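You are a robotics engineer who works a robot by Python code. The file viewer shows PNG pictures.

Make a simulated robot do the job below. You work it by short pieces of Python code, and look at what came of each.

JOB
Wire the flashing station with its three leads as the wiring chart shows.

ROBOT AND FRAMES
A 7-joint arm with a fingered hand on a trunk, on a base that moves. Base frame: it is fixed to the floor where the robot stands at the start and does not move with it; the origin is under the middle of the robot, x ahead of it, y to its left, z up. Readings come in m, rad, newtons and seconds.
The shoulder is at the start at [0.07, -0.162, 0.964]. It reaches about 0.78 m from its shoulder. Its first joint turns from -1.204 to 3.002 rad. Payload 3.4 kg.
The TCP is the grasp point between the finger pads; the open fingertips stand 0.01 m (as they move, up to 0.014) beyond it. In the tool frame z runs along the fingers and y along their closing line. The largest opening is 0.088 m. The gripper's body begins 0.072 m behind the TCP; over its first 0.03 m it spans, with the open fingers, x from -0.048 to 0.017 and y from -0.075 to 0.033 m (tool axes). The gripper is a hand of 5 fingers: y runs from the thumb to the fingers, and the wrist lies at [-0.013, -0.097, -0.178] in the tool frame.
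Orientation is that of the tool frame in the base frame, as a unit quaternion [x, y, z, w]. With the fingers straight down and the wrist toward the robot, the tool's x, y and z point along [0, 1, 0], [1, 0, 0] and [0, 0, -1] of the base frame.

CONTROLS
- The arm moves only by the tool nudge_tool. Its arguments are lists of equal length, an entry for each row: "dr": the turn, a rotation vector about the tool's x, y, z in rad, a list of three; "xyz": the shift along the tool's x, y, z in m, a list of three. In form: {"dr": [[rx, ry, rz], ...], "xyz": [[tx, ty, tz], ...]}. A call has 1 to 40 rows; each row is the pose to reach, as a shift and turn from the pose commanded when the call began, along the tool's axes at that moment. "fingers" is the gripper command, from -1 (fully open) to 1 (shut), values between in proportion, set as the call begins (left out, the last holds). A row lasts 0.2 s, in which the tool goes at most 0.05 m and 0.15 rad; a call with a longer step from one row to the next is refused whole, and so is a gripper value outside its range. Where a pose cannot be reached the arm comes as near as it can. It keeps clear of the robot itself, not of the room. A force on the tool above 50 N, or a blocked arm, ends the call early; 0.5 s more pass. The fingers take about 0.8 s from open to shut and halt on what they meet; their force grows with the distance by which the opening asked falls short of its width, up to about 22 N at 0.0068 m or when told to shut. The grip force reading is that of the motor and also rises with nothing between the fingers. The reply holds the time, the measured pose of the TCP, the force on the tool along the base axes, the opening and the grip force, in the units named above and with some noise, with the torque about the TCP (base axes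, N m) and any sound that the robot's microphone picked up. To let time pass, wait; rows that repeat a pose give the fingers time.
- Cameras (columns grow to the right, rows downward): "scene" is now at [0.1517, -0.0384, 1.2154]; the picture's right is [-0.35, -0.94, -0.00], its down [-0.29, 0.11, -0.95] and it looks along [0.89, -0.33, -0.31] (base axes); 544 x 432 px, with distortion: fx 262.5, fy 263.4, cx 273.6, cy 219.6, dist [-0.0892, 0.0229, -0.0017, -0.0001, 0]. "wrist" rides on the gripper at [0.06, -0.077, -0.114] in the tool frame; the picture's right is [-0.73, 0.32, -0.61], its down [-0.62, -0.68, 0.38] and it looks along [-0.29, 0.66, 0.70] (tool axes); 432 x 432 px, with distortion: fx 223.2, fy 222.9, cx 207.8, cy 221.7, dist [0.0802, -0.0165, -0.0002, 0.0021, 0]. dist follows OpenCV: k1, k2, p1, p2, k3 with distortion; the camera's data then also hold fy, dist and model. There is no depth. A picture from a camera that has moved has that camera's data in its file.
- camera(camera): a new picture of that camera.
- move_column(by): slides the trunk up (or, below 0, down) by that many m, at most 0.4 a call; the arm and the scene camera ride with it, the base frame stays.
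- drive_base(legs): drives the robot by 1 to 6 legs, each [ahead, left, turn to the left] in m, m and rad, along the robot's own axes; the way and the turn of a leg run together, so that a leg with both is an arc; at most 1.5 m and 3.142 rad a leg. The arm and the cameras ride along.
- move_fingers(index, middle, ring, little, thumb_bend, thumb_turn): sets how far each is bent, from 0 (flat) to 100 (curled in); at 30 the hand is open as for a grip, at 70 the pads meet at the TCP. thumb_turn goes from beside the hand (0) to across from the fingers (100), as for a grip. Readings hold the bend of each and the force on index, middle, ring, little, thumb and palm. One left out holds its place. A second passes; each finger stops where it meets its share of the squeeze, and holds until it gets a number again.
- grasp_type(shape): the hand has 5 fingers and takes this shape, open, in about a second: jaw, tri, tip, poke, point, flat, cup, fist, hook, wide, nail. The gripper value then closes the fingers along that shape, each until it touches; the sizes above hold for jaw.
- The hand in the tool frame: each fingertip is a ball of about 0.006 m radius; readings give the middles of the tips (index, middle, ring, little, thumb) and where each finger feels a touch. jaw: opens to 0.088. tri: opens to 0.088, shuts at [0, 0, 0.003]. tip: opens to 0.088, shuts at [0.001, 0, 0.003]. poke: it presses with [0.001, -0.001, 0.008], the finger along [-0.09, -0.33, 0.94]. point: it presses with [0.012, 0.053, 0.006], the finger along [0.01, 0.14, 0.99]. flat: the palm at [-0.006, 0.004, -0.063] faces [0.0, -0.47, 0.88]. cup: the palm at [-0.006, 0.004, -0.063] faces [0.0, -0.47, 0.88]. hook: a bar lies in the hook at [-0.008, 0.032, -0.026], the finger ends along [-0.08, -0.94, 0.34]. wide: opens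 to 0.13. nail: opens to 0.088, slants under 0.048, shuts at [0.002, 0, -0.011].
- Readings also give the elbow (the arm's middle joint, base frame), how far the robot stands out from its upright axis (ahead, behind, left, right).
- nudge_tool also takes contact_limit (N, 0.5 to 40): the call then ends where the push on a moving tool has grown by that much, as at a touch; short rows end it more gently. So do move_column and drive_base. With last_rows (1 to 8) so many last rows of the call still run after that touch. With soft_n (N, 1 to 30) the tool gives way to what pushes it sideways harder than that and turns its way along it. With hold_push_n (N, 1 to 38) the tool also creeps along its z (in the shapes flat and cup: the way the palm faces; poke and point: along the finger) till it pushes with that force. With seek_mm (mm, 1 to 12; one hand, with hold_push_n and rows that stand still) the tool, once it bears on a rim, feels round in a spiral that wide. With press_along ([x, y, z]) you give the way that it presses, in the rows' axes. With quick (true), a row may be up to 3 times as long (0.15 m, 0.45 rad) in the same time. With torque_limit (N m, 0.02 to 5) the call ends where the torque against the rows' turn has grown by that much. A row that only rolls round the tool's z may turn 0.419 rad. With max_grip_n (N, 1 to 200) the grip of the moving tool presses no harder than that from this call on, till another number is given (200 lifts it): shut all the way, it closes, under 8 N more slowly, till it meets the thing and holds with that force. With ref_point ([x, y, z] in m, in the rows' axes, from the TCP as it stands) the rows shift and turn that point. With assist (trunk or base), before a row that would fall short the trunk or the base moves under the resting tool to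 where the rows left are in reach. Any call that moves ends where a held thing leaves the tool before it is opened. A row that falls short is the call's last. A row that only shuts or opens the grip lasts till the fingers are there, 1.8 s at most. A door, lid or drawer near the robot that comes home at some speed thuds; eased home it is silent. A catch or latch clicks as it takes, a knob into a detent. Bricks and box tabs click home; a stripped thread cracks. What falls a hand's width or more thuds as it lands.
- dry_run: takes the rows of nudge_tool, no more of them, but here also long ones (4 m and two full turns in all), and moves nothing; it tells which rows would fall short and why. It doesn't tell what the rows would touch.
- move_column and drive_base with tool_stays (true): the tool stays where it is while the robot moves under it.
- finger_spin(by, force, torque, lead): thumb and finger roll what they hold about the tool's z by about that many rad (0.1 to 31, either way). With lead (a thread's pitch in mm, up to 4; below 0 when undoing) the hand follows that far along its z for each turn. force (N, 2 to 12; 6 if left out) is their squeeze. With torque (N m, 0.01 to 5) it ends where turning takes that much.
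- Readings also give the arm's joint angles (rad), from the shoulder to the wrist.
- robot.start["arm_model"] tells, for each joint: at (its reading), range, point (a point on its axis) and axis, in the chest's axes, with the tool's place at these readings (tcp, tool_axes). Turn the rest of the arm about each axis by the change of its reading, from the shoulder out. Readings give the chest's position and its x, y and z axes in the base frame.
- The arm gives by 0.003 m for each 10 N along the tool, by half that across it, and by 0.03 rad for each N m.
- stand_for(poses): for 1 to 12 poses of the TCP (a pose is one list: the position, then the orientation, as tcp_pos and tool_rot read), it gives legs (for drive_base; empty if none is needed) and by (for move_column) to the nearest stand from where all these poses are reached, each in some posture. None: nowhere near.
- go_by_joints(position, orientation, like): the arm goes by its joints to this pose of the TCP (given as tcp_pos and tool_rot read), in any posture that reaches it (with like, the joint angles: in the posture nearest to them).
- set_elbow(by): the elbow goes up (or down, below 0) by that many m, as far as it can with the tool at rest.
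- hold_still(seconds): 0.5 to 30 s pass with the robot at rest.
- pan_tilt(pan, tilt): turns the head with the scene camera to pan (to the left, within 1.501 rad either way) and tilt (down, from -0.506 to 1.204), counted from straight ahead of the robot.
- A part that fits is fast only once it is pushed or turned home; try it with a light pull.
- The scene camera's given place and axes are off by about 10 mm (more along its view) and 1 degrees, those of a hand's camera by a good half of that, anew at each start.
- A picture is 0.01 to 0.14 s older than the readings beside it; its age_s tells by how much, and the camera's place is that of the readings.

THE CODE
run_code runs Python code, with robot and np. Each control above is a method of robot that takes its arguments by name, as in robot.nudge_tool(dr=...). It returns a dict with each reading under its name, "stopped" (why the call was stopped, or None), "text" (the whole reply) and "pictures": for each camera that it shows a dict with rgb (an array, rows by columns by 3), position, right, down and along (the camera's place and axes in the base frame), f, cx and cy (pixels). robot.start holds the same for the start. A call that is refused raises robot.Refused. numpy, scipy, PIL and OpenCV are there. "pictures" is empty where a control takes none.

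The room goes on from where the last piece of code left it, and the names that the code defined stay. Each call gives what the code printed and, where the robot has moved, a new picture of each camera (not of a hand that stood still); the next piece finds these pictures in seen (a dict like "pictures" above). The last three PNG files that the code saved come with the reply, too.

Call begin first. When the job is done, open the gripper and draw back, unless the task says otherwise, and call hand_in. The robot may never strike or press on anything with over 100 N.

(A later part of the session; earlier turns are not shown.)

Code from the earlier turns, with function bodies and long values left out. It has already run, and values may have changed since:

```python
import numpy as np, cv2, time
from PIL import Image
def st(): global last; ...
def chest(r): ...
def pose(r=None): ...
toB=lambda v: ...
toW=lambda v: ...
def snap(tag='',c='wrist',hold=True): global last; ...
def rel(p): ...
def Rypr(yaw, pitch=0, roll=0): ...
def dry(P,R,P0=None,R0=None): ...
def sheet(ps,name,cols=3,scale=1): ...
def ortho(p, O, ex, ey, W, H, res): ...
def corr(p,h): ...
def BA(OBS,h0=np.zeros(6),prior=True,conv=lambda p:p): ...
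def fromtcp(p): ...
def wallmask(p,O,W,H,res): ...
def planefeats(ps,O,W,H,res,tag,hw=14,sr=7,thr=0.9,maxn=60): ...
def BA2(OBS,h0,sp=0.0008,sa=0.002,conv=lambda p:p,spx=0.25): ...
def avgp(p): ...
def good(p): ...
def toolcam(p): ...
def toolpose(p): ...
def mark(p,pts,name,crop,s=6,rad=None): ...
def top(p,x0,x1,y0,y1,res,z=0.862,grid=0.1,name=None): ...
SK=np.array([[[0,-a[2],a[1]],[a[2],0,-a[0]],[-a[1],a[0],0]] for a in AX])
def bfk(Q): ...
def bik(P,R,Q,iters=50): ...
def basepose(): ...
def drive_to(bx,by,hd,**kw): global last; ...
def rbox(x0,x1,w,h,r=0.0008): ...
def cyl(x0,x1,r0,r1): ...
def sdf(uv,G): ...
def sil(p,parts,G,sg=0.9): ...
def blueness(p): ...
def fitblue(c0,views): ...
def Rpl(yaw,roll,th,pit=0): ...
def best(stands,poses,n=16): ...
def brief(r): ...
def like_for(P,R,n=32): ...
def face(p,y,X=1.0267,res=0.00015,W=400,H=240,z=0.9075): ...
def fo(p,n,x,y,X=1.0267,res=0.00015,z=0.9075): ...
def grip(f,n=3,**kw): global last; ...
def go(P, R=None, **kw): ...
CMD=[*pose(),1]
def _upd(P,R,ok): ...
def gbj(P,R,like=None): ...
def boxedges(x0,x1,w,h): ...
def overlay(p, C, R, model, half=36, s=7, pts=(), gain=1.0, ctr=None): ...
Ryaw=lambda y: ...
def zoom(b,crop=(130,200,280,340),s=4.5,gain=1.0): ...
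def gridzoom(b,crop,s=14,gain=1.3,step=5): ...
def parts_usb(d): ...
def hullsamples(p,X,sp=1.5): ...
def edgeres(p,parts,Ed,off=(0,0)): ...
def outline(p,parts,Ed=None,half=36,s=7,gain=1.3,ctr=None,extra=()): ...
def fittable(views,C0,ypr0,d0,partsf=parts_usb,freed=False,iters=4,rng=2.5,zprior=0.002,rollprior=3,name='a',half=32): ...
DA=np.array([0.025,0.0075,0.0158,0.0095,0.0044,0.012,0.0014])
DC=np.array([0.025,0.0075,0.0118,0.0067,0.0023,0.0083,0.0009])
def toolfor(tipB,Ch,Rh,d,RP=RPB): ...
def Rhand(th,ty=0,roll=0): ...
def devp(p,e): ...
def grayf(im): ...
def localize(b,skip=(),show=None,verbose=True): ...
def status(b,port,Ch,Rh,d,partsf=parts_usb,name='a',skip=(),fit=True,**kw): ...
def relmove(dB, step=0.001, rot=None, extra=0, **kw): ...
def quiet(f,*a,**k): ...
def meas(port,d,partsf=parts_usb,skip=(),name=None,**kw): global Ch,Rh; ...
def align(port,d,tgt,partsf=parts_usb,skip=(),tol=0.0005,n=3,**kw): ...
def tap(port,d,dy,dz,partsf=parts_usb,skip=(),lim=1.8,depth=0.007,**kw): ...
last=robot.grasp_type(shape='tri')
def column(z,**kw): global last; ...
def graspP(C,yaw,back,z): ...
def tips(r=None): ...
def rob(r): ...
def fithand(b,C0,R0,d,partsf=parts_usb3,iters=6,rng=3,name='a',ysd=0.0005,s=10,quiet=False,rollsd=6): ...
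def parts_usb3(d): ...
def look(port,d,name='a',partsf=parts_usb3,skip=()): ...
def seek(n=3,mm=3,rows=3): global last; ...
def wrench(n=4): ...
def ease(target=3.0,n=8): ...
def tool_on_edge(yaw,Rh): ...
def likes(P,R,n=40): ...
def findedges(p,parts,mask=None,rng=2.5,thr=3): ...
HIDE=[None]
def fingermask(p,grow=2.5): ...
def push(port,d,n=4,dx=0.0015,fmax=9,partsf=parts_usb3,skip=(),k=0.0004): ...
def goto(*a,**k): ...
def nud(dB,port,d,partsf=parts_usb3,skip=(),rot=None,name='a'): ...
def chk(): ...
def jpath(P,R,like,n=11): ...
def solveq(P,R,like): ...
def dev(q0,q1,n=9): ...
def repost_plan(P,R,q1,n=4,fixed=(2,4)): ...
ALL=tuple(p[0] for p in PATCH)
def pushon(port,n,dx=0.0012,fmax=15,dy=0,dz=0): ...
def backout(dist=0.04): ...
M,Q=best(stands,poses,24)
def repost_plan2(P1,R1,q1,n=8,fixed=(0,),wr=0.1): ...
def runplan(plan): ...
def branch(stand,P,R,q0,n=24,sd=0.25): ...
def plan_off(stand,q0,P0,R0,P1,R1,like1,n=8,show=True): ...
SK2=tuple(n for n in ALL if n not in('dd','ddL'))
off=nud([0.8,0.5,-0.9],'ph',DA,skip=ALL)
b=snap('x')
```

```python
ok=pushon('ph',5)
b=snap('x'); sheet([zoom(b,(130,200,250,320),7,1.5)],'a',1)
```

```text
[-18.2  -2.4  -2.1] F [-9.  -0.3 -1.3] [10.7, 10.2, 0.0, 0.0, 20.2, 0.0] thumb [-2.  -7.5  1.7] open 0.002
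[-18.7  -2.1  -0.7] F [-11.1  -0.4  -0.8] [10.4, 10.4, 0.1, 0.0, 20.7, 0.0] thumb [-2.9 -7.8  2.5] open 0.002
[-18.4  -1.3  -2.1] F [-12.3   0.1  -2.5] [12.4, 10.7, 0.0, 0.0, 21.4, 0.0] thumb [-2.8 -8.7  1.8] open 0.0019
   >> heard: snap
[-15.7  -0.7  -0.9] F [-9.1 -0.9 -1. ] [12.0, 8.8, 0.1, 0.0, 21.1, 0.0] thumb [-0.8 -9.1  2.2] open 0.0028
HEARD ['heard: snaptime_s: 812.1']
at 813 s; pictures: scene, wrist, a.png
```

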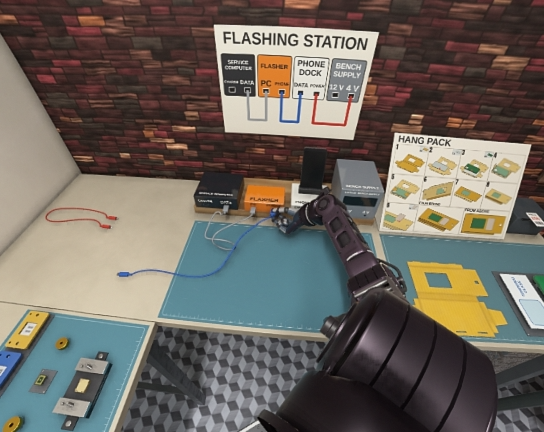

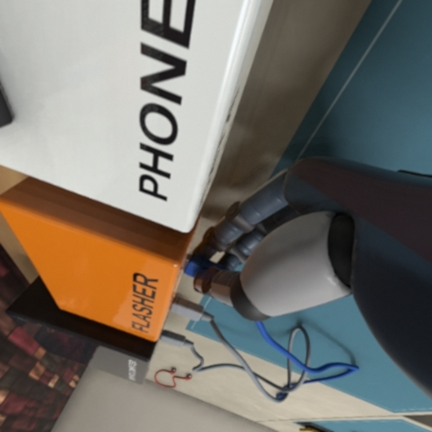

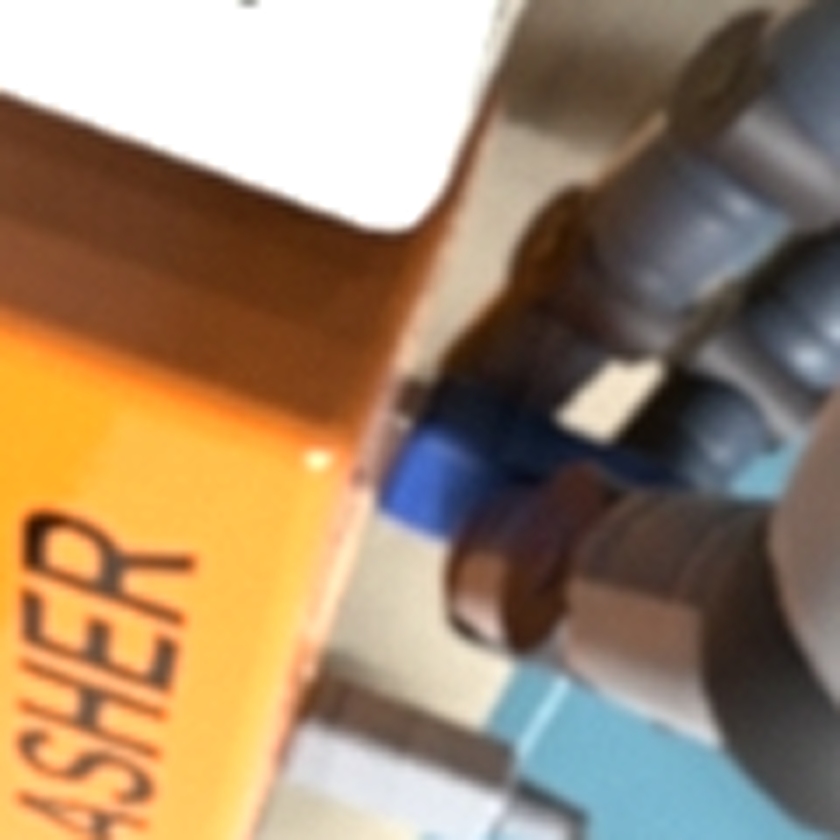

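```python
for k in range(3):
    pushon('ph',1,dx=0.0008,dz=-0.0002); print(last['touch'])
    b=snap('x%d'%k); globals()['bx%d'%k]=b
sheet([zoom(x,(150,225,230,305),6,1.5) for x in (bx0,bx1,bx2)],'a',3)
```

```text
[-15.2  -0.8  -0.8] F [-9.3 -1.4  0.9] [12.0, 8.7, 0.0, 0.0, 21.7, 0.0] thumb [-0.8 -9.1  2.2] open 0.0028
[[0.0064, 0.002, 0.0035], [-0.0104, 0.0036, 0.0022], None, None, [-0.001, -0.0055, 0.0017]]
[-12.6  -1.6  -1.5] F [-10.3  -2.9  -0.6] [13.9, 8.8, 0.0, 0.1, 22.1, 0.0] thumb [-2.  -7.8  1.7] open 0.002
[[0.0071, 0.0019, 0.004], [-0.0075, 0.0034, 0.002], None, None, [-0.0025, -0.005, 0.002]]
[-14.1  -1.5  -1.4] F [-14.   -3.2  -0.8] [14.7, 8.2, 0.1, 0.1, 22.1, 0.0] thumb [-1.5 -8.8  1.7] open 0.0011
[[0.0063, 0.0022, 0.0038], [-0.0076, 0.003, 0.0028], None, None, [-0.0005, -0.0065, 0.0019]]
at 818 s; pictures: scene, wrist, a.png
```

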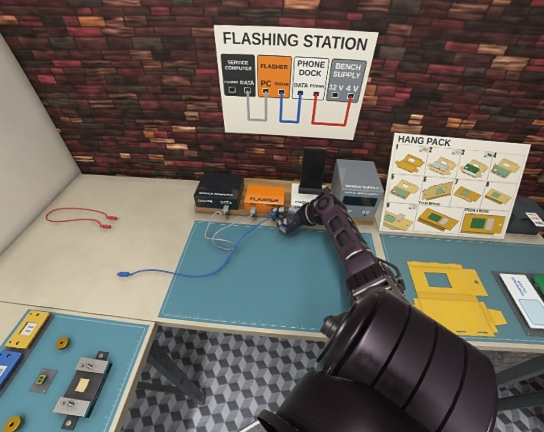

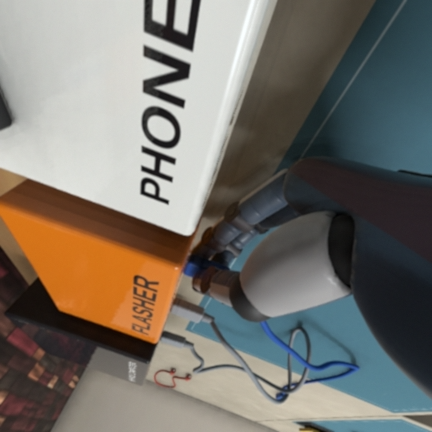

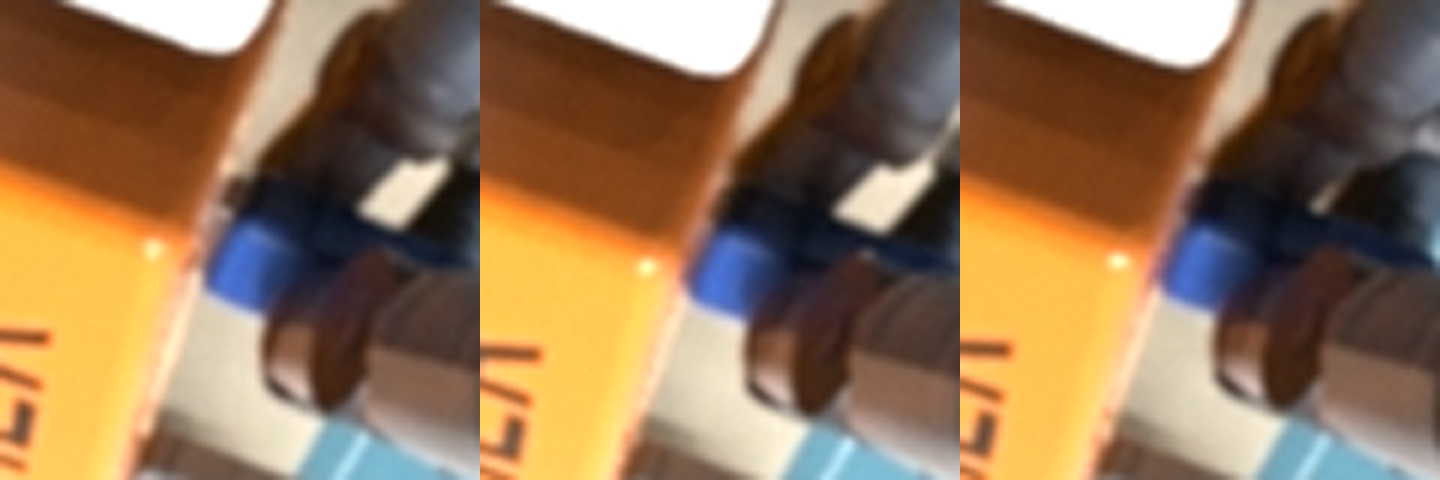

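```python
relmove([-0.001,-0.001,0],step=0.001,quiet=True)
ease(0.8)
grip(0.55,5,max_grip_n=200)
b1=snap('rel')
backout(0.03)
b2=snap('rel2')
sheet([zoom(b1,(130,240,240,360),7,1.5),zoom(b2,(110,240,220,360),7,1.5)],'a',2)
```

```text
t 824.7 B [1.0096 0.3001 0.9053] F [-0.6 -1.1  1.8] open 0.0013 ff [12.6, 6.3, 0.0, 0.1, 20.9, 0.0] q [ 0.04  0.71  0.51  1.1   1.32 -1.01  2.1 ] elbow [0.67 0.09 1.05] stopped None
   >> touch: [[0.0087, 0.0019, 0.0042], [-0.0057, 0.0023, 0.0024], -, -, [0.0015, -0.0057, 0.0019]]
t 826.5 B [1.0093 0.3003 0.9052] F [-0.5 -0.1  0.6] open 0.0213 ff [0.0, 0.1, 0.0, 0.0, 0.0, 0.0] q [ 0.04  0.71  0.51  1.1   1.32 -1.01  2.11] elbow [0.67 0.09 1.05] stopped None
t 828.4 B [1.0045 0.287  0.9045] F [0.  0.  0.2] open 0.0213 ff [0.1, 0.0, 0.1, 0.0, 0.0, 0.1] q [-0.02  0.7   0.55  1.13  1.34 -1.02  2.1 ] elbow [0.66 0.08 1.04] stopped None
t 829.4 B [0.9963 0.2726 0.9045] F [ 1.2  1.  -0.7] open 0.0213 ff [0.1, 0.0, 0.0, 0.0, 0.0, 0.1] q [-0.08  0.7   0.59  1.17  1.36 -1.03  2.09] elbow [0.65 0.07 1.04] stopped None
at 830 s; pictures: scene, wrist, a.png
```

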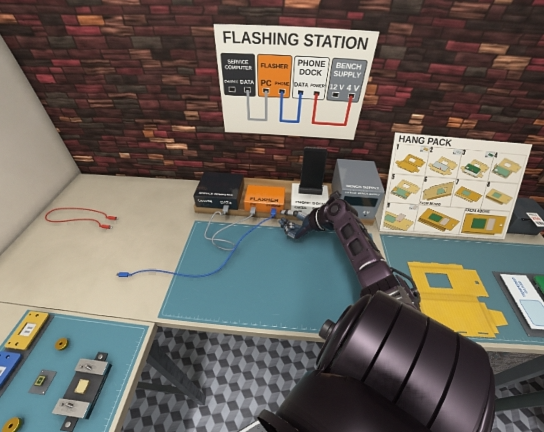

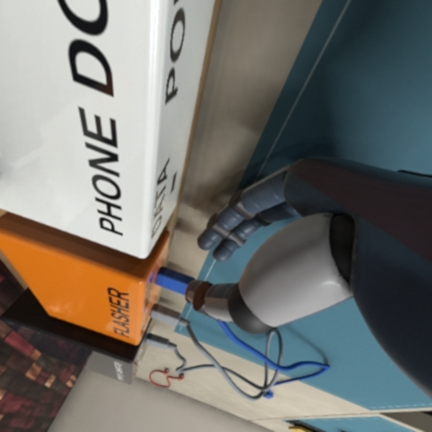

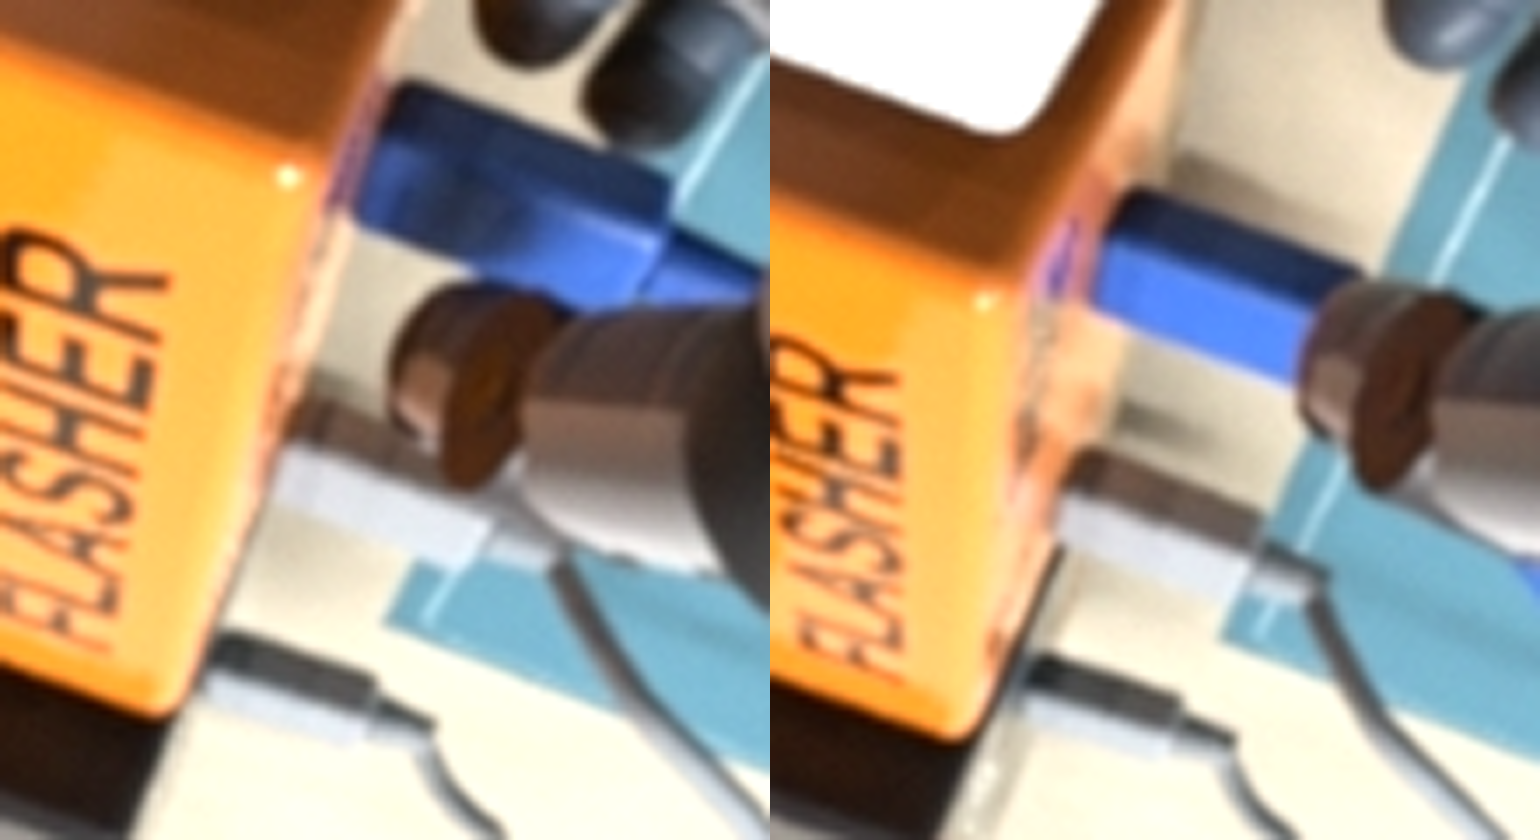

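```python
relmove([-0.03,-0.01,0.005],step=0.01,contact_limit=5)
b3=snap('rel3')
relmove([-0.03,0.0,0.05],step=0.02,contact_limit=5)
go(np.array([0.93,0.30,0.97]),Rpl(0,65,22),step=0.02)
b4=snap('rel4')
go(np.array([0.95,0.40,0.96]),Rpl(0,60,15),step=0.02)
b5=snap('rel5')
sheet([zoom(x,(0,0,432,432),1.5,1.0) for x in (b3,b4,b5)],'a',3)
```

```text
t 831.7 B [0.967  0.2635 0.9117] F [-0.  -0.6  0.5] open 0.0213 ff [0.0, 0.0, 0.0, 0.1, 0.0, 0.0] q [-0.21  0.65  0.65  1.36  1.34 -1.04  2.18] elbow [0.63 0.05 1.04] stopped None
t 834.9 B [0.9352 0.2609 0.9606] F [-0.4 -0.5 -0.4] open 0.0213 ff [0.1, 0.0, 0.0, 0.0, 0.0, 0.1] q [-0.35  0.63  0.75  1.66  1.3  -1.1   2.4 ] elbow [0.61 0.02 1.04] stopped None
t 836.4 B [0.9309 0.2997 0.9698] F [ 0.2 -0.2  0.4] open 0.0213 ff [0.1, 0.0, 0.0, 0.1, 0.0, 0.0] q [-0.3   0.88  0.48  1.81  0.99 -1.25  2.74] elbow [0.66 0.02 1.09] stopped None
t 838.7 B [0.9502 0.4016 0.9617] F [0.2 0.6 0.1] open 0.0213 ff [0.0, 0.1, 0.1, 0.1, 0.1, 0.0] q [ 0.26  0.97 -0.11  1.53  1.   -1.28  2.77] elbow [0.73 0.1  1.11] stopped None
at 839 s; pictures: scene, wrist, a.png
```

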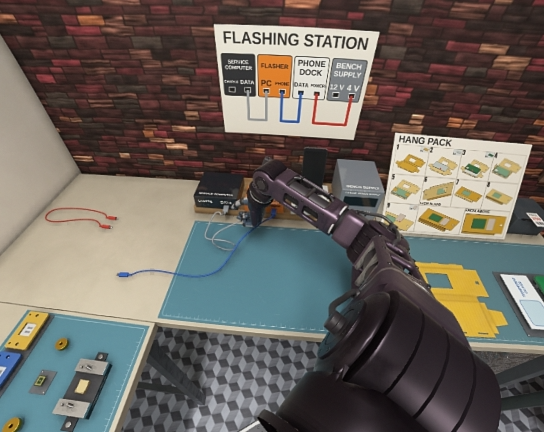

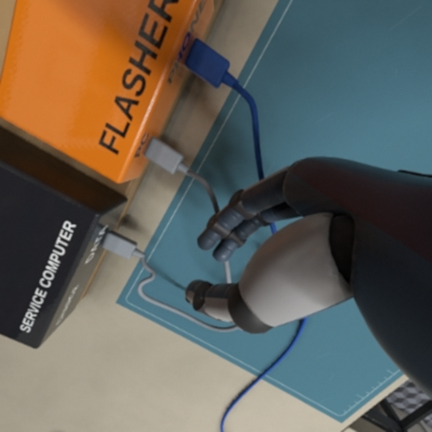

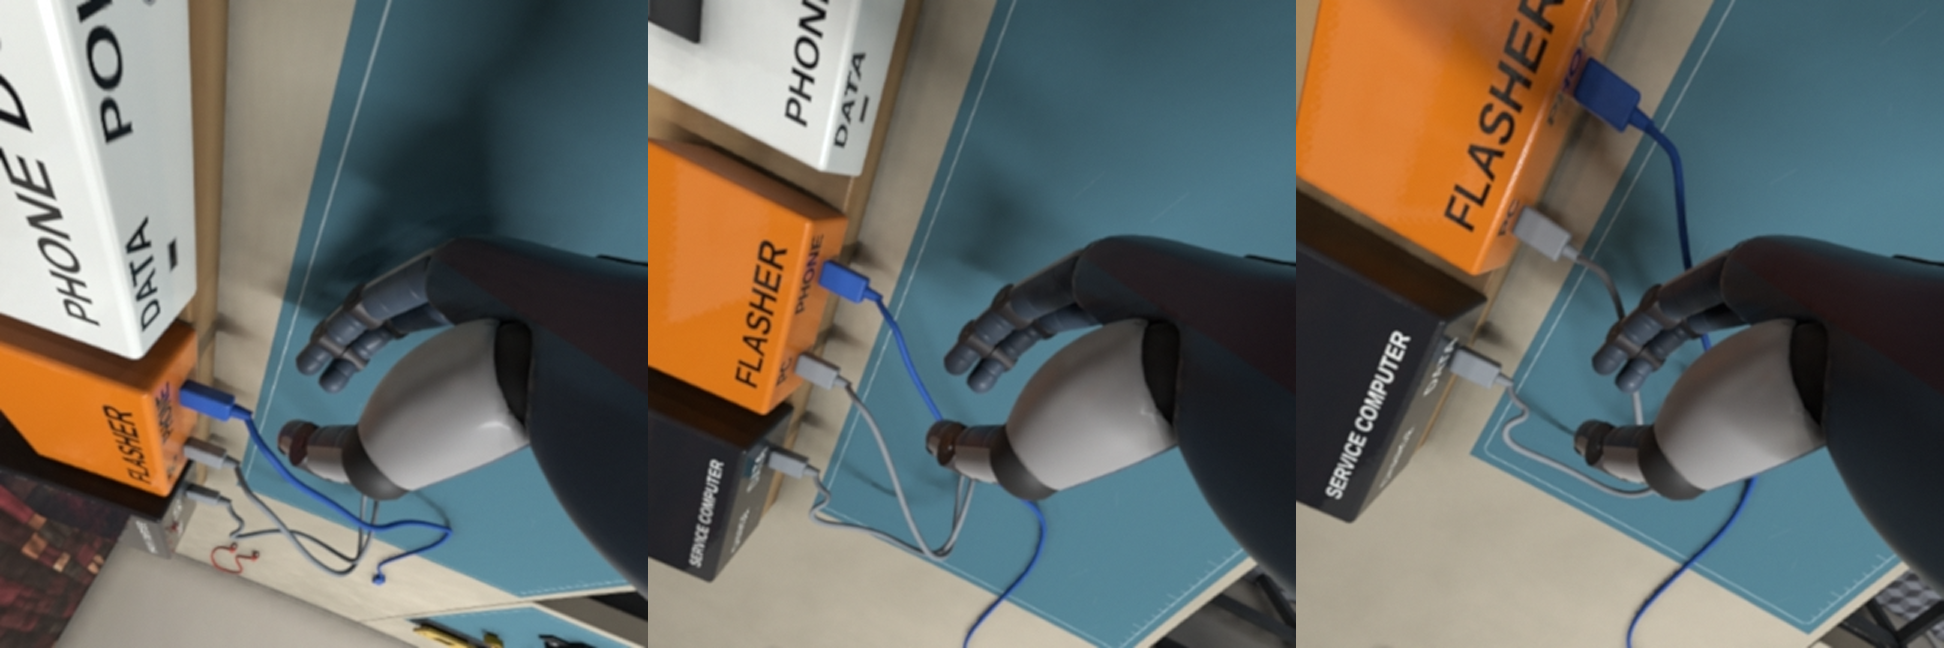

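```python
ims=[top(good(b),0.975,1.045,0.275,0.485,0.00015,z=0.9066+0.00375,grid=None) for b in (b4,b5)]
for im in ims:
    for X in (1.0268,1.0018): 
        v=int(round((1.045-X)/0.00015)); im[v,::6]=(255,255,0)
Image.fromarray(np.vstack(ims)).save('a.png')
```

```text
at 839 s; pictures: a.png
```

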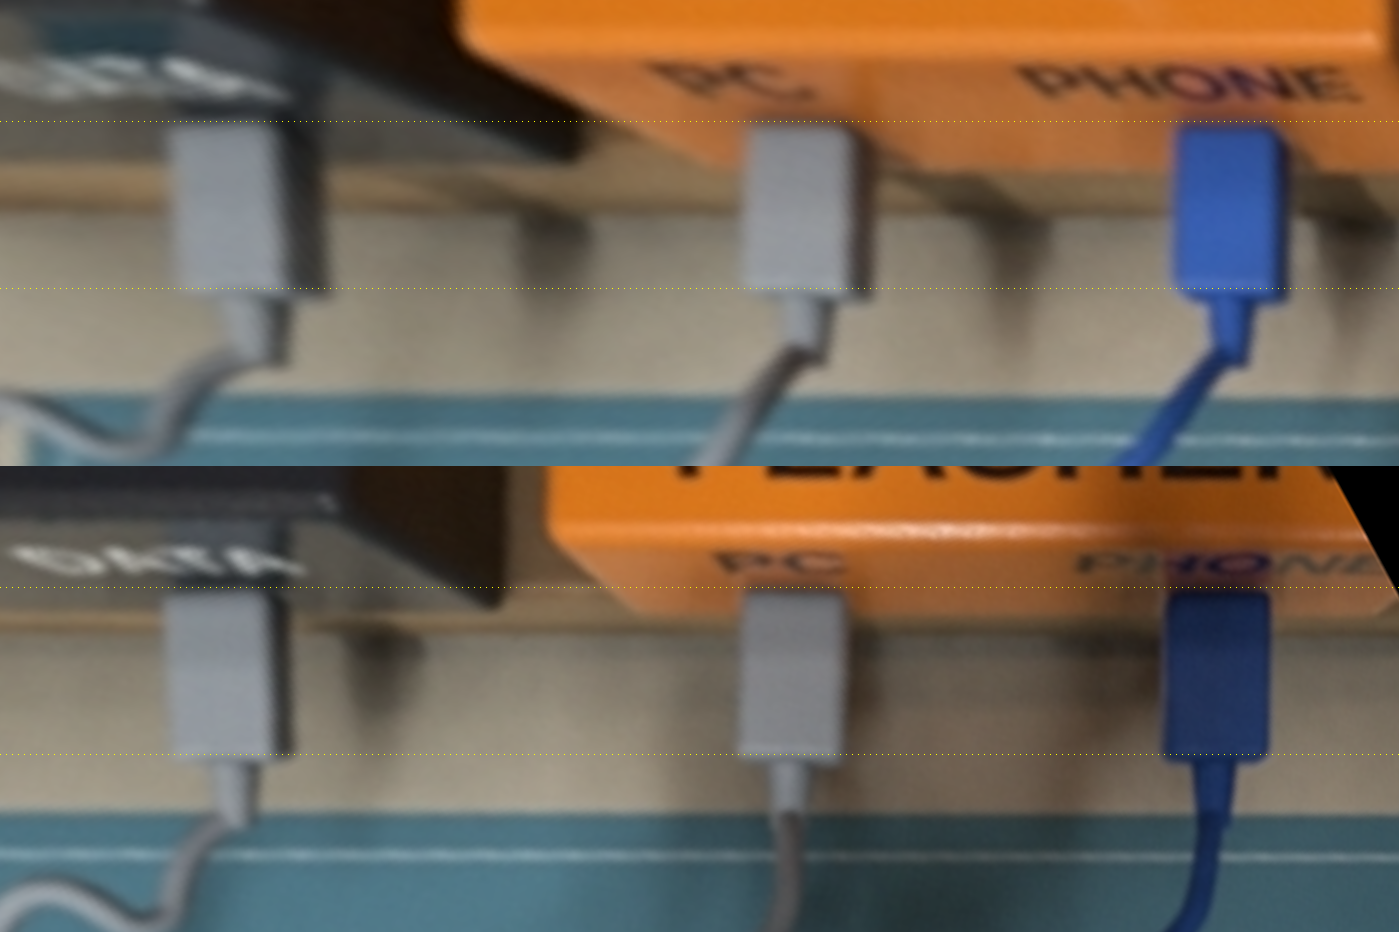

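```python
go(np.array([0.88,0.40,1.02]),Rpl(10,60,22),step=0.025)
p=good(b5); 
b=snap('look'); im=top(good(b),0.62,1.0,0.3,0.85,0.0006,name='a')
poses=[(np.array([0.745,0.67,0.87]),Rpl(100,-3,12)),(np.array([0.745,0.65,0.95]),Rpl(100,-3,12)),(np.array([0.76,0.45,0.95]),Rpl(70,0,15)),(np.array([0.82,0.25,0.93]),Rpl(40,0,15)),(np.array([0.85,0.18,0.875]),Rpl(30,0,0)),(np.array([0.85,0.18,0.875]),Rpl(0,0,0))]
stands=[(bx,by,h,cz) for bx,by in ((0.1,0.25),(0.2,0.25),(0.2,0.1)) for h in (70,90,110) for cz in (1.2,1.3)]
M,Q=best(stands,poses,24)
for s,m in zip(stands,M): print(s,np.round(m,2))
```

```text
t 840.4 B [0.8805 0.4014 1.0204] F [ 0.5 -0.2  0.1] open 0.0213 ff [0.1, 0.0, 0.0, 0.0, 0.0, 0.0] q [ 0.08  1.13 -0.02  1.95  1.04 -1.34  3.02] elbow [0.73 0.06 1.14] stopped None
Traceback (most recent call last):
  File "code176", line 6, in <module>
    M,Q=best(stands,poses,24)
        ~~~~^^^^^^^^^^^^^^^^^
  File "code32", line 13, in best
    Q,m,pts=bik(Ps,Rs,Q,70)
            ~~~^^^^^^^^^^^^
  File "code24", line 12, in bik
    p,Rq,pts,axs=bfk(Q)
                 ~~~^^^
  File "code24", line 7, in bfk
    a=(Q[:,i]-Q0[i])[:,None,None]; Ri=np.eye(3)+np.sin(a)*SK[i]+(1-np.cos(a))*SK2[i]
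                                                                ~~~~~~~~~~~~~^~~~~~~
numpy._core._exceptions._UFuncNoLoopError: ufunc 'multiply' did not contain a loop with signature matching types (dtype('float64'), dtype('<U2')) -> None
at 841 s; pictures: scene, wrist, a.png
```

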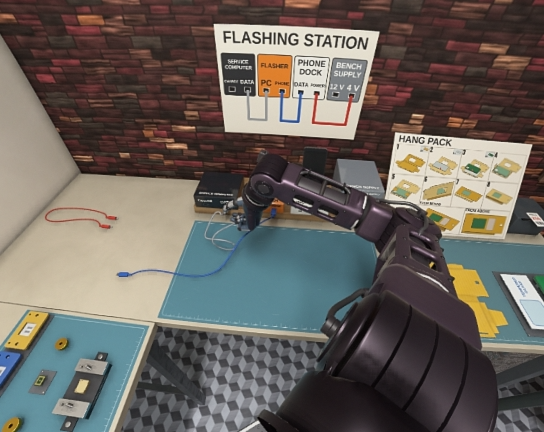

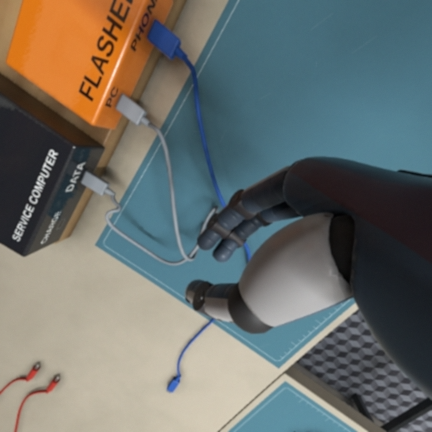

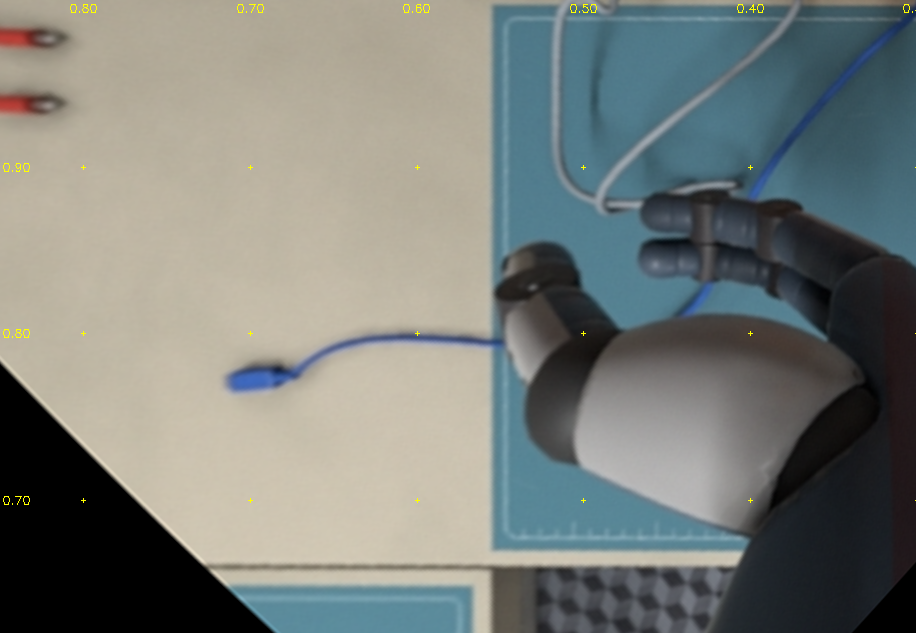

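```python
SK2=np.array([S@S for S in SK]); SKD=tuple(n for n in ALL if n not in('dd','ddL'))
q=np.array([last['joint angles']]); cp,cR=chest(last); print(toB(cp+cR@bfk(q)[0][0]),toB(last['tcp_pos']))
poses=[(np.array([0.773,0.69,0.87]),Rpl(95,-3,5)),(np.array([0.77,0.67,0.95]),Rpl(95,-3,12)),(np.array([0.76,0.45,0.95]),Rpl(70,0,15)),(np.array([0.82,0.25,0.93]),Rpl(40,0,15)),(np.array([0.85,0.18,0.875]),Rpl(30,0,0)),(np.array([0.85,0.18,0.875]),Rpl(0,0,0))]
stands=[(bx,by,h,cz) for bx,by in ((0.1,0.25),(0.2,0.25),(0.2,0.1),(0.3,0.1)) for h in (70,90,110) for cz in (1.2,1.3)]
M,Q=best(stands,poses,24)
for s,m in zip(stands,M): print(s,np.round(m,2))
```

```text
[0.8805 0.4029 1.021 ] [0.8807 0.4019 1.0203]
(0.1, 0.25, 70, 1.2) [-1.    0.51  0.51  0.63  0.48 -1.  ]
(0.1, 0.25, 70, 1.3) [-1.    0.29  0.4   0.58 -0.04 -1.  ]
(0.1, 0.25, 90, 1.2) [ 0.4   0.48  0.55  0.57  0.38 -1.  ]
(0.1, 0.25, 90, 1.3) [-1.    0.59  0.41  0.78 -1.   -1.  ]
(0.1, 0.25, 110, 1.2) [ 0.44  0.7   0.51  0.48 -1.   -1.  ]
(0.1, 0.25, 110, 1.3) [-1.    0.58  0.78  0.61 -1.   -1.  ]
(0.2, 0.25, 70, 1.2) [0.36 0.29 0.38 0.5  0.63 0.54]
(0.2, 0.25, 70, 1.3) [0.35 0.43 0.13 0.42 0.48 0.29]
(0.2, 0.25, 90, 1.2) [0.49 0.21 0.34 0.56 0.67 0.74]
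(0.2, 0.25, 90, 1.3) [0.55 0.41 0.42 0.62 0.88 0.55]
(0.2, 0.25, 110, 1.2) [0.73 0.57 0.42 0.74 0.5  0.54]
(0.2, 0.25, 110, 1.3) [ 0.6   0.41  0.59  0.65  0.57 -1.  ]
(0.2, 0.1, 70, 1.2) [-1.   -1.    0.08  0.39  0.61 -1.  ]
(0.2, 0.1, 70, 1.3) [-1.   -1.    0.2   0.11  0.53  0.28]
(0.2, 0.1, 90, 1.2) [-1.    0.4   0.46  0.51  0.65  0.37]
(0.2, 0.1, 90, 1.3) [-1.    0.07  0.19  0.53  0.55  0.31]
(0.2, 0.1, 110, 1.2) [-1.    0.4   0.59  0.55  0.74  0.51]
(0.2, 0.1, 110, 1.3) [-1.    0.41  0.55  0.61  0.66  0.07]
(0.3, 0.1, 70, 1.2) [-1.    0.29  0.01  0.28  0.34  0.49]
(0.3, 0.1, 70, 1.3) [-1.    0.1   0.07 -1.    0.33  0.49]
(0.3, 0.1, 90, 1.2) [0.32 0.22 0.32 0.25 0.56 0.56]
(0.3, 0.1, 90, 1.3) [-1.    0.37 -1.    0.37  0.53  0.4 ]
(0.3, 0.1, 110, 1.2) [0.31 0.6  0.32 0.31 0.63 0.66]
(0.3, 0.1, 110, 1.3) [0.28 0.39 0.5  0.5  0.85 0.81]
at 841 s; pictures: none, as the robot has not moved
```

```python
drive_to(0.21,0.25,85); CMD[:]=[*pose(),1]
Pa=np.array([0.77,0.66,0.98]); Rg=Rpl(95,0,15)
L=likes(Pa,Rg,80)
```

```text
t 843.4 B [0.6093 0.7003 1.0213] F [-0.  -0.3 -0.3] open 0.0213 ff [0.0, 0.1, 0.1, 0.0, 0.1, 0.0] q [ 0.08  1.13 -0.02  1.95  1.04 -1.34  3.02] elbow [0.65 0.33 1.14] stopped None
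base [ 0.205  0.25  86.003] [0.499, 0.261, 0.261, 0.515] [0.3228, 0.0362, 1.2713]
0.38 [ 1.28 -0.02  1.67  1.62 -0.84 -0.92 -0.29] elbow [0.42 0.6  1.18]
0.35 [ 1.51  1.43 -1.94  1.62 -2.37  1.06 -1.09] elbow [0.68 0.35 1.26]
0.34 [ 1.43  1.43 -1.85  1.62  0.76 -1.07  2.04] elbow [0.68 0.35 1.25]
0.3 [ 1.02  1.43 -1.37  1.62 -2.41  1.12 -1.15] elbow [0.68 0.35 1.24]
0.28 [ 0.91  1.43 -1.25  1.62  0.73 -1.13  1.97] elbow [0.68 0.35 1.23]
at 843 s; pictures: scene, wrist
```

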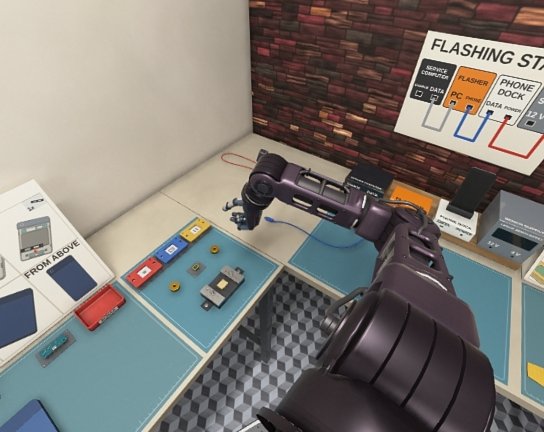

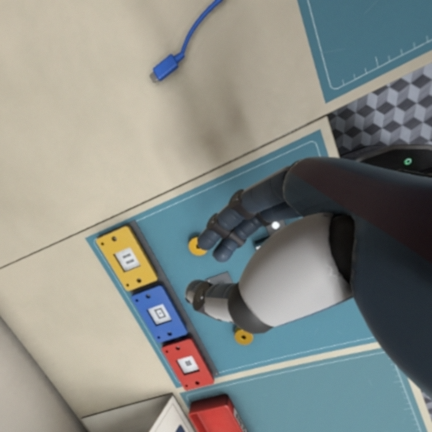

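```python
v0=snap('S0')
q1=solveq(Pa,Rg,[1.1,1.43,-1.45,1.62,0.75,-1.1,2.0]); jpath(Pa,Rg,q1,6)
gbj(toW(Pa),Rg,[float(x) for x in q1])
drive_to(0.205,0.25,102,tool_stays=True); CMD[:]=[*pose(),1]
go(np.array([0.79,0.675,0.915]),Rg,step=0.015,extra=1)
v1=snap('S1')
sheet([zoom(v0,(135,40,205,110),8,1.2)],'b',1)
CS,yprS,_=fittable([v0,v1],np.array([0.771,0.711,0.8638]),(97,0,90),DC,rng=5,rollprior=30)
```

```text
end q [ 1.1   1.43 -1.46  1.62  0.74 -1.11  2.  ]
[0.61  0.698 1.021] turn 82 elbow [0.65 0.32 1.14] wrist [0.61 0.6  1.14]
[0.612 0.714 1.009] turn 65 elbow [0.66 0.35 1.16] wrist [0.61 0.62 1.13]
[0.631 0.719 0.999] turn 48 elbow [0.67 0.36 1.18] wrist [0.62 0.64 1.12]
[0.667 0.712 0.99 ] turn 32 elbow [0.67 0.36 1.2 ] wrist [0.64 0.64 1.12]
[0.715 0.693 0.984] turn 16 elbow [0.68 0.36 1.22] wrist [0.67 0.63 1.11]
[0.77 0.66 0.98] turn 0 elbow [0.68 0.35 1.24] wrist [0.71 0.61 1.11]
t 846.4 B [0.7711 0.6595 0.9789] F [ 0.7  0.4 -0.2] open 0.0213 ff [0.1, 0.1, 0.1, 0.1, 0.1, 0.0] q [ 0.97  1.44 -1.31  1.62  0.74 -1.12  1.98] elbow [0.68 0.35 1.24] stopped None
t 849.2 B [0.7691 0.662  0.9799] F [ 0.1 -1.   0.3] open 0.0213 ff [0.0, 0.1, 0.0, 0.0, 0.1, 0.1] q [ 0.81  1.83 -1.45  1.69  0.82 -0.86  2.18] elbow [0.65 0.38 1.3 ] stopped None
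base [  0.207   0.247 101.988] [0.34, 0.261, 0.261, 0.684] [0.3228, 0.0352, 1.2634]
t 850.8 B [0.7895 0.6729 0.9147] F [ 0.8  0.5 -0.1] open 0.0213 ff [0.0, 0.0, 0.0, 0.0, 0.1, 0.0] q [ 0.75  1.65 -1.54  1.44  0.76 -0.71  2.26] elbow [0.65 0.42 1.26] stopped None
C [0.7716 0.7107 0.8665] ypr [93.3111  5.8504 92.6188] dims [24.9998  7.5004 11.801   6.6998  2.3     8.3     0.9   ] off [ 3.6 -2.7 -0.9 -0.1]
at 851 s; pictures: scene, wrist, b.png, a.png
```

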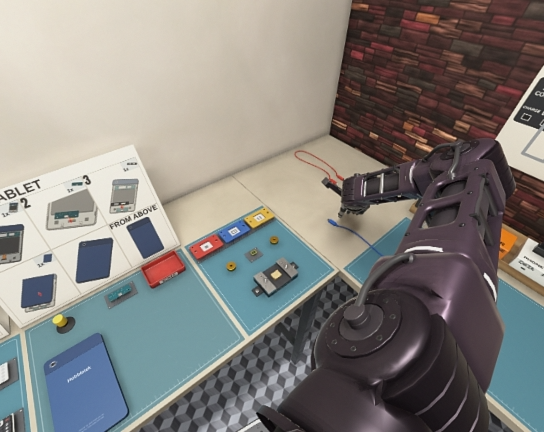

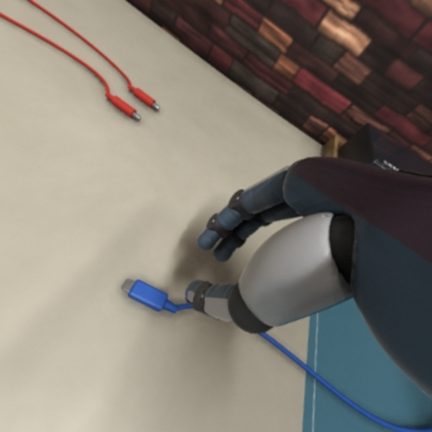

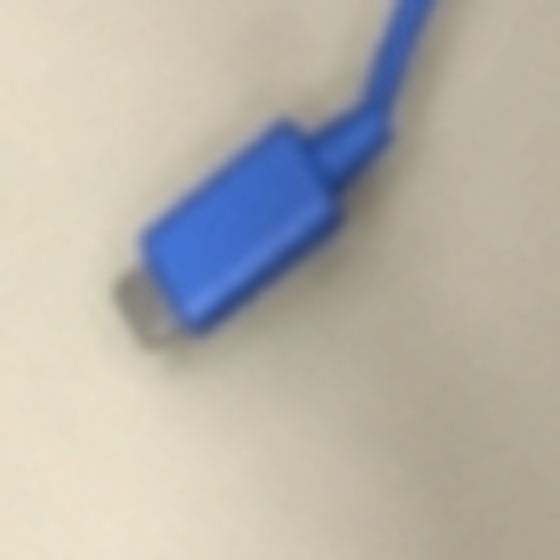

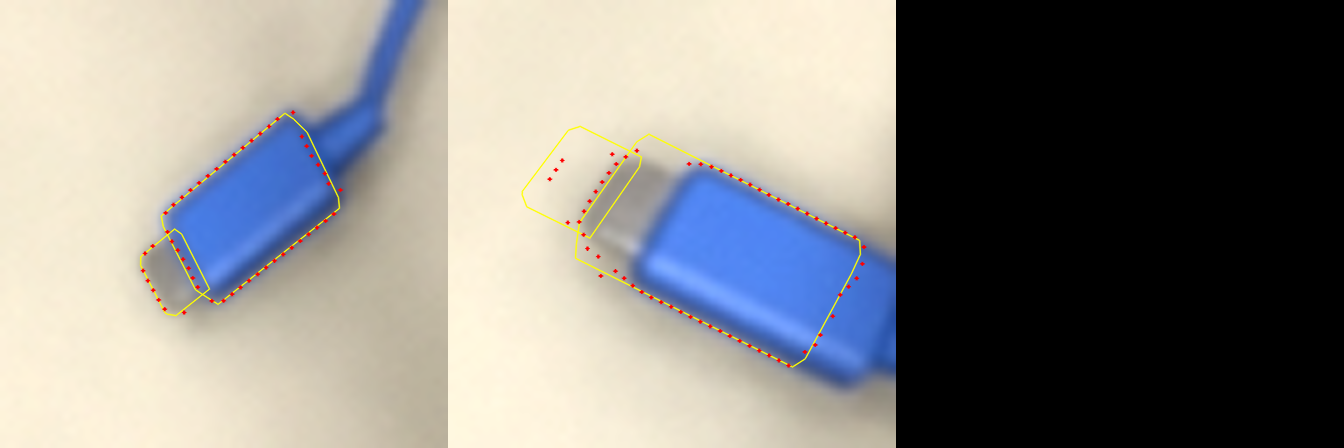

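```python
go(np.array([0.775,0.672,0.905]),Rpl(95,12,5),step=0.01,extra=1)
v2=snap('S2')
CS,yprS,_=fittable([v1,v2],np.array([0.772,0.7045,0.8638]),(95,0,90),DC,rng=5,rollprior=30,name=None)
CS,yprS,DC2=fittable([v0,v1,v2],CS,yprS,DC,rng=3,rollprior=30,freed=True,half=36)
```

```text
t 852.3 B [0.7748 0.6724 0.9035] F [0.  0.4 0.6] open 0.0213 ff [0.0, 0.0, 0.0, 0.1, 0.0, 0.0] q [ 0.78  1.58 -1.46  1.26  1.26 -0.81  1.69] elbow [0.65 0.43 1.25] stopped None
C [0.7724 0.7054 0.8644] ypr [94.3255  2.9653 99.0034] dims [24.9989  7.5008 11.8018  6.6994  2.3003  8.3006  0.9   ] off [-0.3 -0.3  0.5 -0.1]
C [0.7717 0.7054 0.8668] ypr [94.5813  2.7687 83.7952] dims [24.4069  7.387  12.1576  6.5802  2.2219  8.5327  0.8939] off [-0.3  0.1 -0.   0.1  0.5 -0. ]
at 853 s; pictures: scene, wrist, a.png
```

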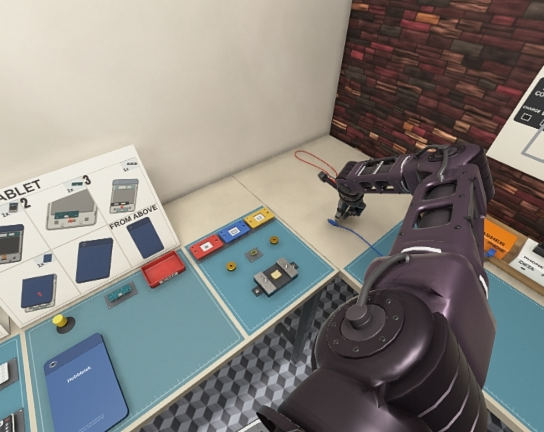

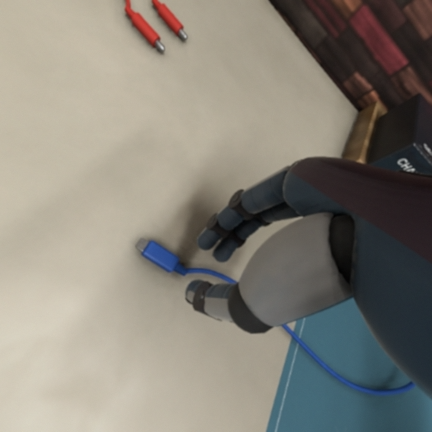

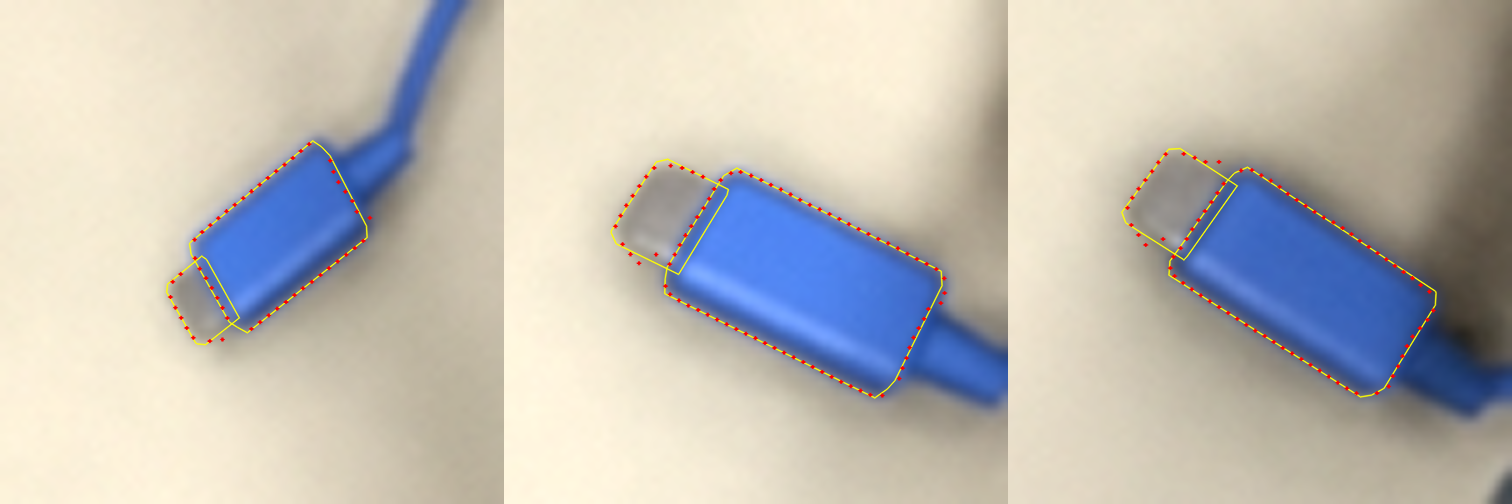

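```python
go(np.array([0.774,0.69,0.92]),Rpl(94.5,0,0),step=0.01,extra=1)
last=robot.grasp_type(shape='nail'); brief(last); print(last['fingertips'])
ims=[]
for f in (-0.1,0.3,0.5,0.7,0.9,1.0):
    grip(f,3,max_grip_n=5); st(); print(f,last['opening'],last['fingertips'][0],last['fingertips'][1],last['fingertips'][4],last['bend'])
    b=snap('n',hold=False); ims.append(zoom(b,(150,170,300,340),3,1.5))
sheet(ims,'a',3)
```

```text
t 853.8 B [0.774  0.6922 0.9215] F [-0.4  0.6  0.7] open 0.0213 ff [0.0, 0.0, 0.0, 0.1, 0.1, 0.0] q [ 0.83  1.52 -1.41  1.33  0.93 -1.07  1.87] elbow [0.65 0.45 1.24] stopped None
t 854.7 B [0.774  0.6921 0.9214] F [-0.  -0.6 -0.7] open 0.0811 ff [0.0, 0.0, 0.0, 0.0, 0.0, 0.0] q [ 0.83  1.52 -1.41  1.33  0.93 -1.07  1.87] elbow [0.65 0.45 1.24] stopped None
[[0.0005, 0.0481, 0.0019], [-0.0075, -0.0037, -0.0358], [-0.021, -0.0065, -0.047], [-0.0302, -0.0069, -0.0515], [0.0003, -0.0494, 0.0022]]
t 856.3 B [0.774  0.6921 0.9214] F [-0.1  0.2  0.2] open 0.0491 ff [0.1, 0.0, 0.1, 0.1, 0.1, 0.1] q [ 0.83  1.52 -1.41  1.33  0.93 -1.07  1.87] elbow [0.65 0.45 1.24] stopped None
-0.1 0.0488 [-0.0001, 0.03, -0.01] [-0.0084, -0.0025, -0.0397] [-0.0004, -0.0313, -0.0106] [54.0, 93.0, 95.0, 97.0, 38.0, 100.0]
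t 858.4 B [0.7741 0.6922 0.9214] F [-0.2 -0.1  0.2] open 0.0311 ff [0.1, 0.0, 0.0, 0.1, 0.1, 0.0] q [ 0.83  1.52 -1.41  1.33  0.93 -1.07  1.87] elbow [0.65 0.45 1.24] stopped None
0.3 0.0311 [0.0012, 0.0216, -0.0102] [-0.0084, -0.0025, -0.0397] [0.001, -0.0216, -0.0127] [65.0, 93.0, 95.0, 96.0, 47.0, 100.0]
t 860.4 B [0.774  0.6921 0.9214] F [0.  0.2 0.1] open 0.0221 ff [0.0, 0.1, 0.0, 0.1, 0.0, 0.0] q [ 0.83  1.52 -1.41  1.33  0.93 -1.07  1.87] elbow [0.65 0.45 1.24] stopped None
0.5 0.0221 [0.0018, 0.0186, -0.0106] [-0.0083, -0.0025, -0.0398] [0.002, -0.0173, -0.0109] [70.0, 93.0, 95.0, 96.0, 50.0, 100.0]
t 862.3 B [0.774  0.6921 0.9214] F [-0.1 -0.2 -0.2] open 0.0142 ff [0.1, 0.0, 0.0, 0.0, 0.1, 0.0] q [ 0.83  1.52 -1.41  1.33  0.93 -1.07  1.87] elbow [0.65 0.45 1.24] stopped None
0.7 0.0135 [0.0017, 0.0127, -0.0104] [-0.0068, -0.0031, -0.0388] [0.0016, -0.013, -0.0113] [72.0, 93.0, 95.0, 96.0, 50.0, 100.0]
t 864.6 B [0.7741 0.692  0.9214] F [-0.1 -0.  -0.2] open 0.0048 ff [0.0, 0.1, 0.0, 0.0, 0.0, 0.0] q [ 0.83  1.52 -1.41  1.33  0.93 -1.07  1.87] elbow [0.65 0.45 1.24] stopped None
0.9 0.0055 [0.0037, 0.0089, -0.0109] [-0.0072, -0.0035, -0.0398] [0.0023, -0.0089, -0.0123] [74.0, 93.0, 95.0, 96.0, 50.0, 100.0]
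t 866.5 B [0.774  0.6921 0.9214] F [-0.1  0.2  0.1] open 0.0 ff [0.0, 0.0, 0.0, 0.0, 0.1, 0.0] q [ 0.83  1.52 -1.41  1.33  0.93 -1.07  1.87] elbow [0.65 0.45 1.24] stopped None
1.0 0.0 [0.0033, 0.0034, -0.0108] [-0.0068, -0.0023, -0.0479] [0.0017, -0.005, -0.0126] [76.0, 100.0, 100.0, 100.0, 55.0, 100.0]
at 867 s; pictures: scene, wrist, a.png
```

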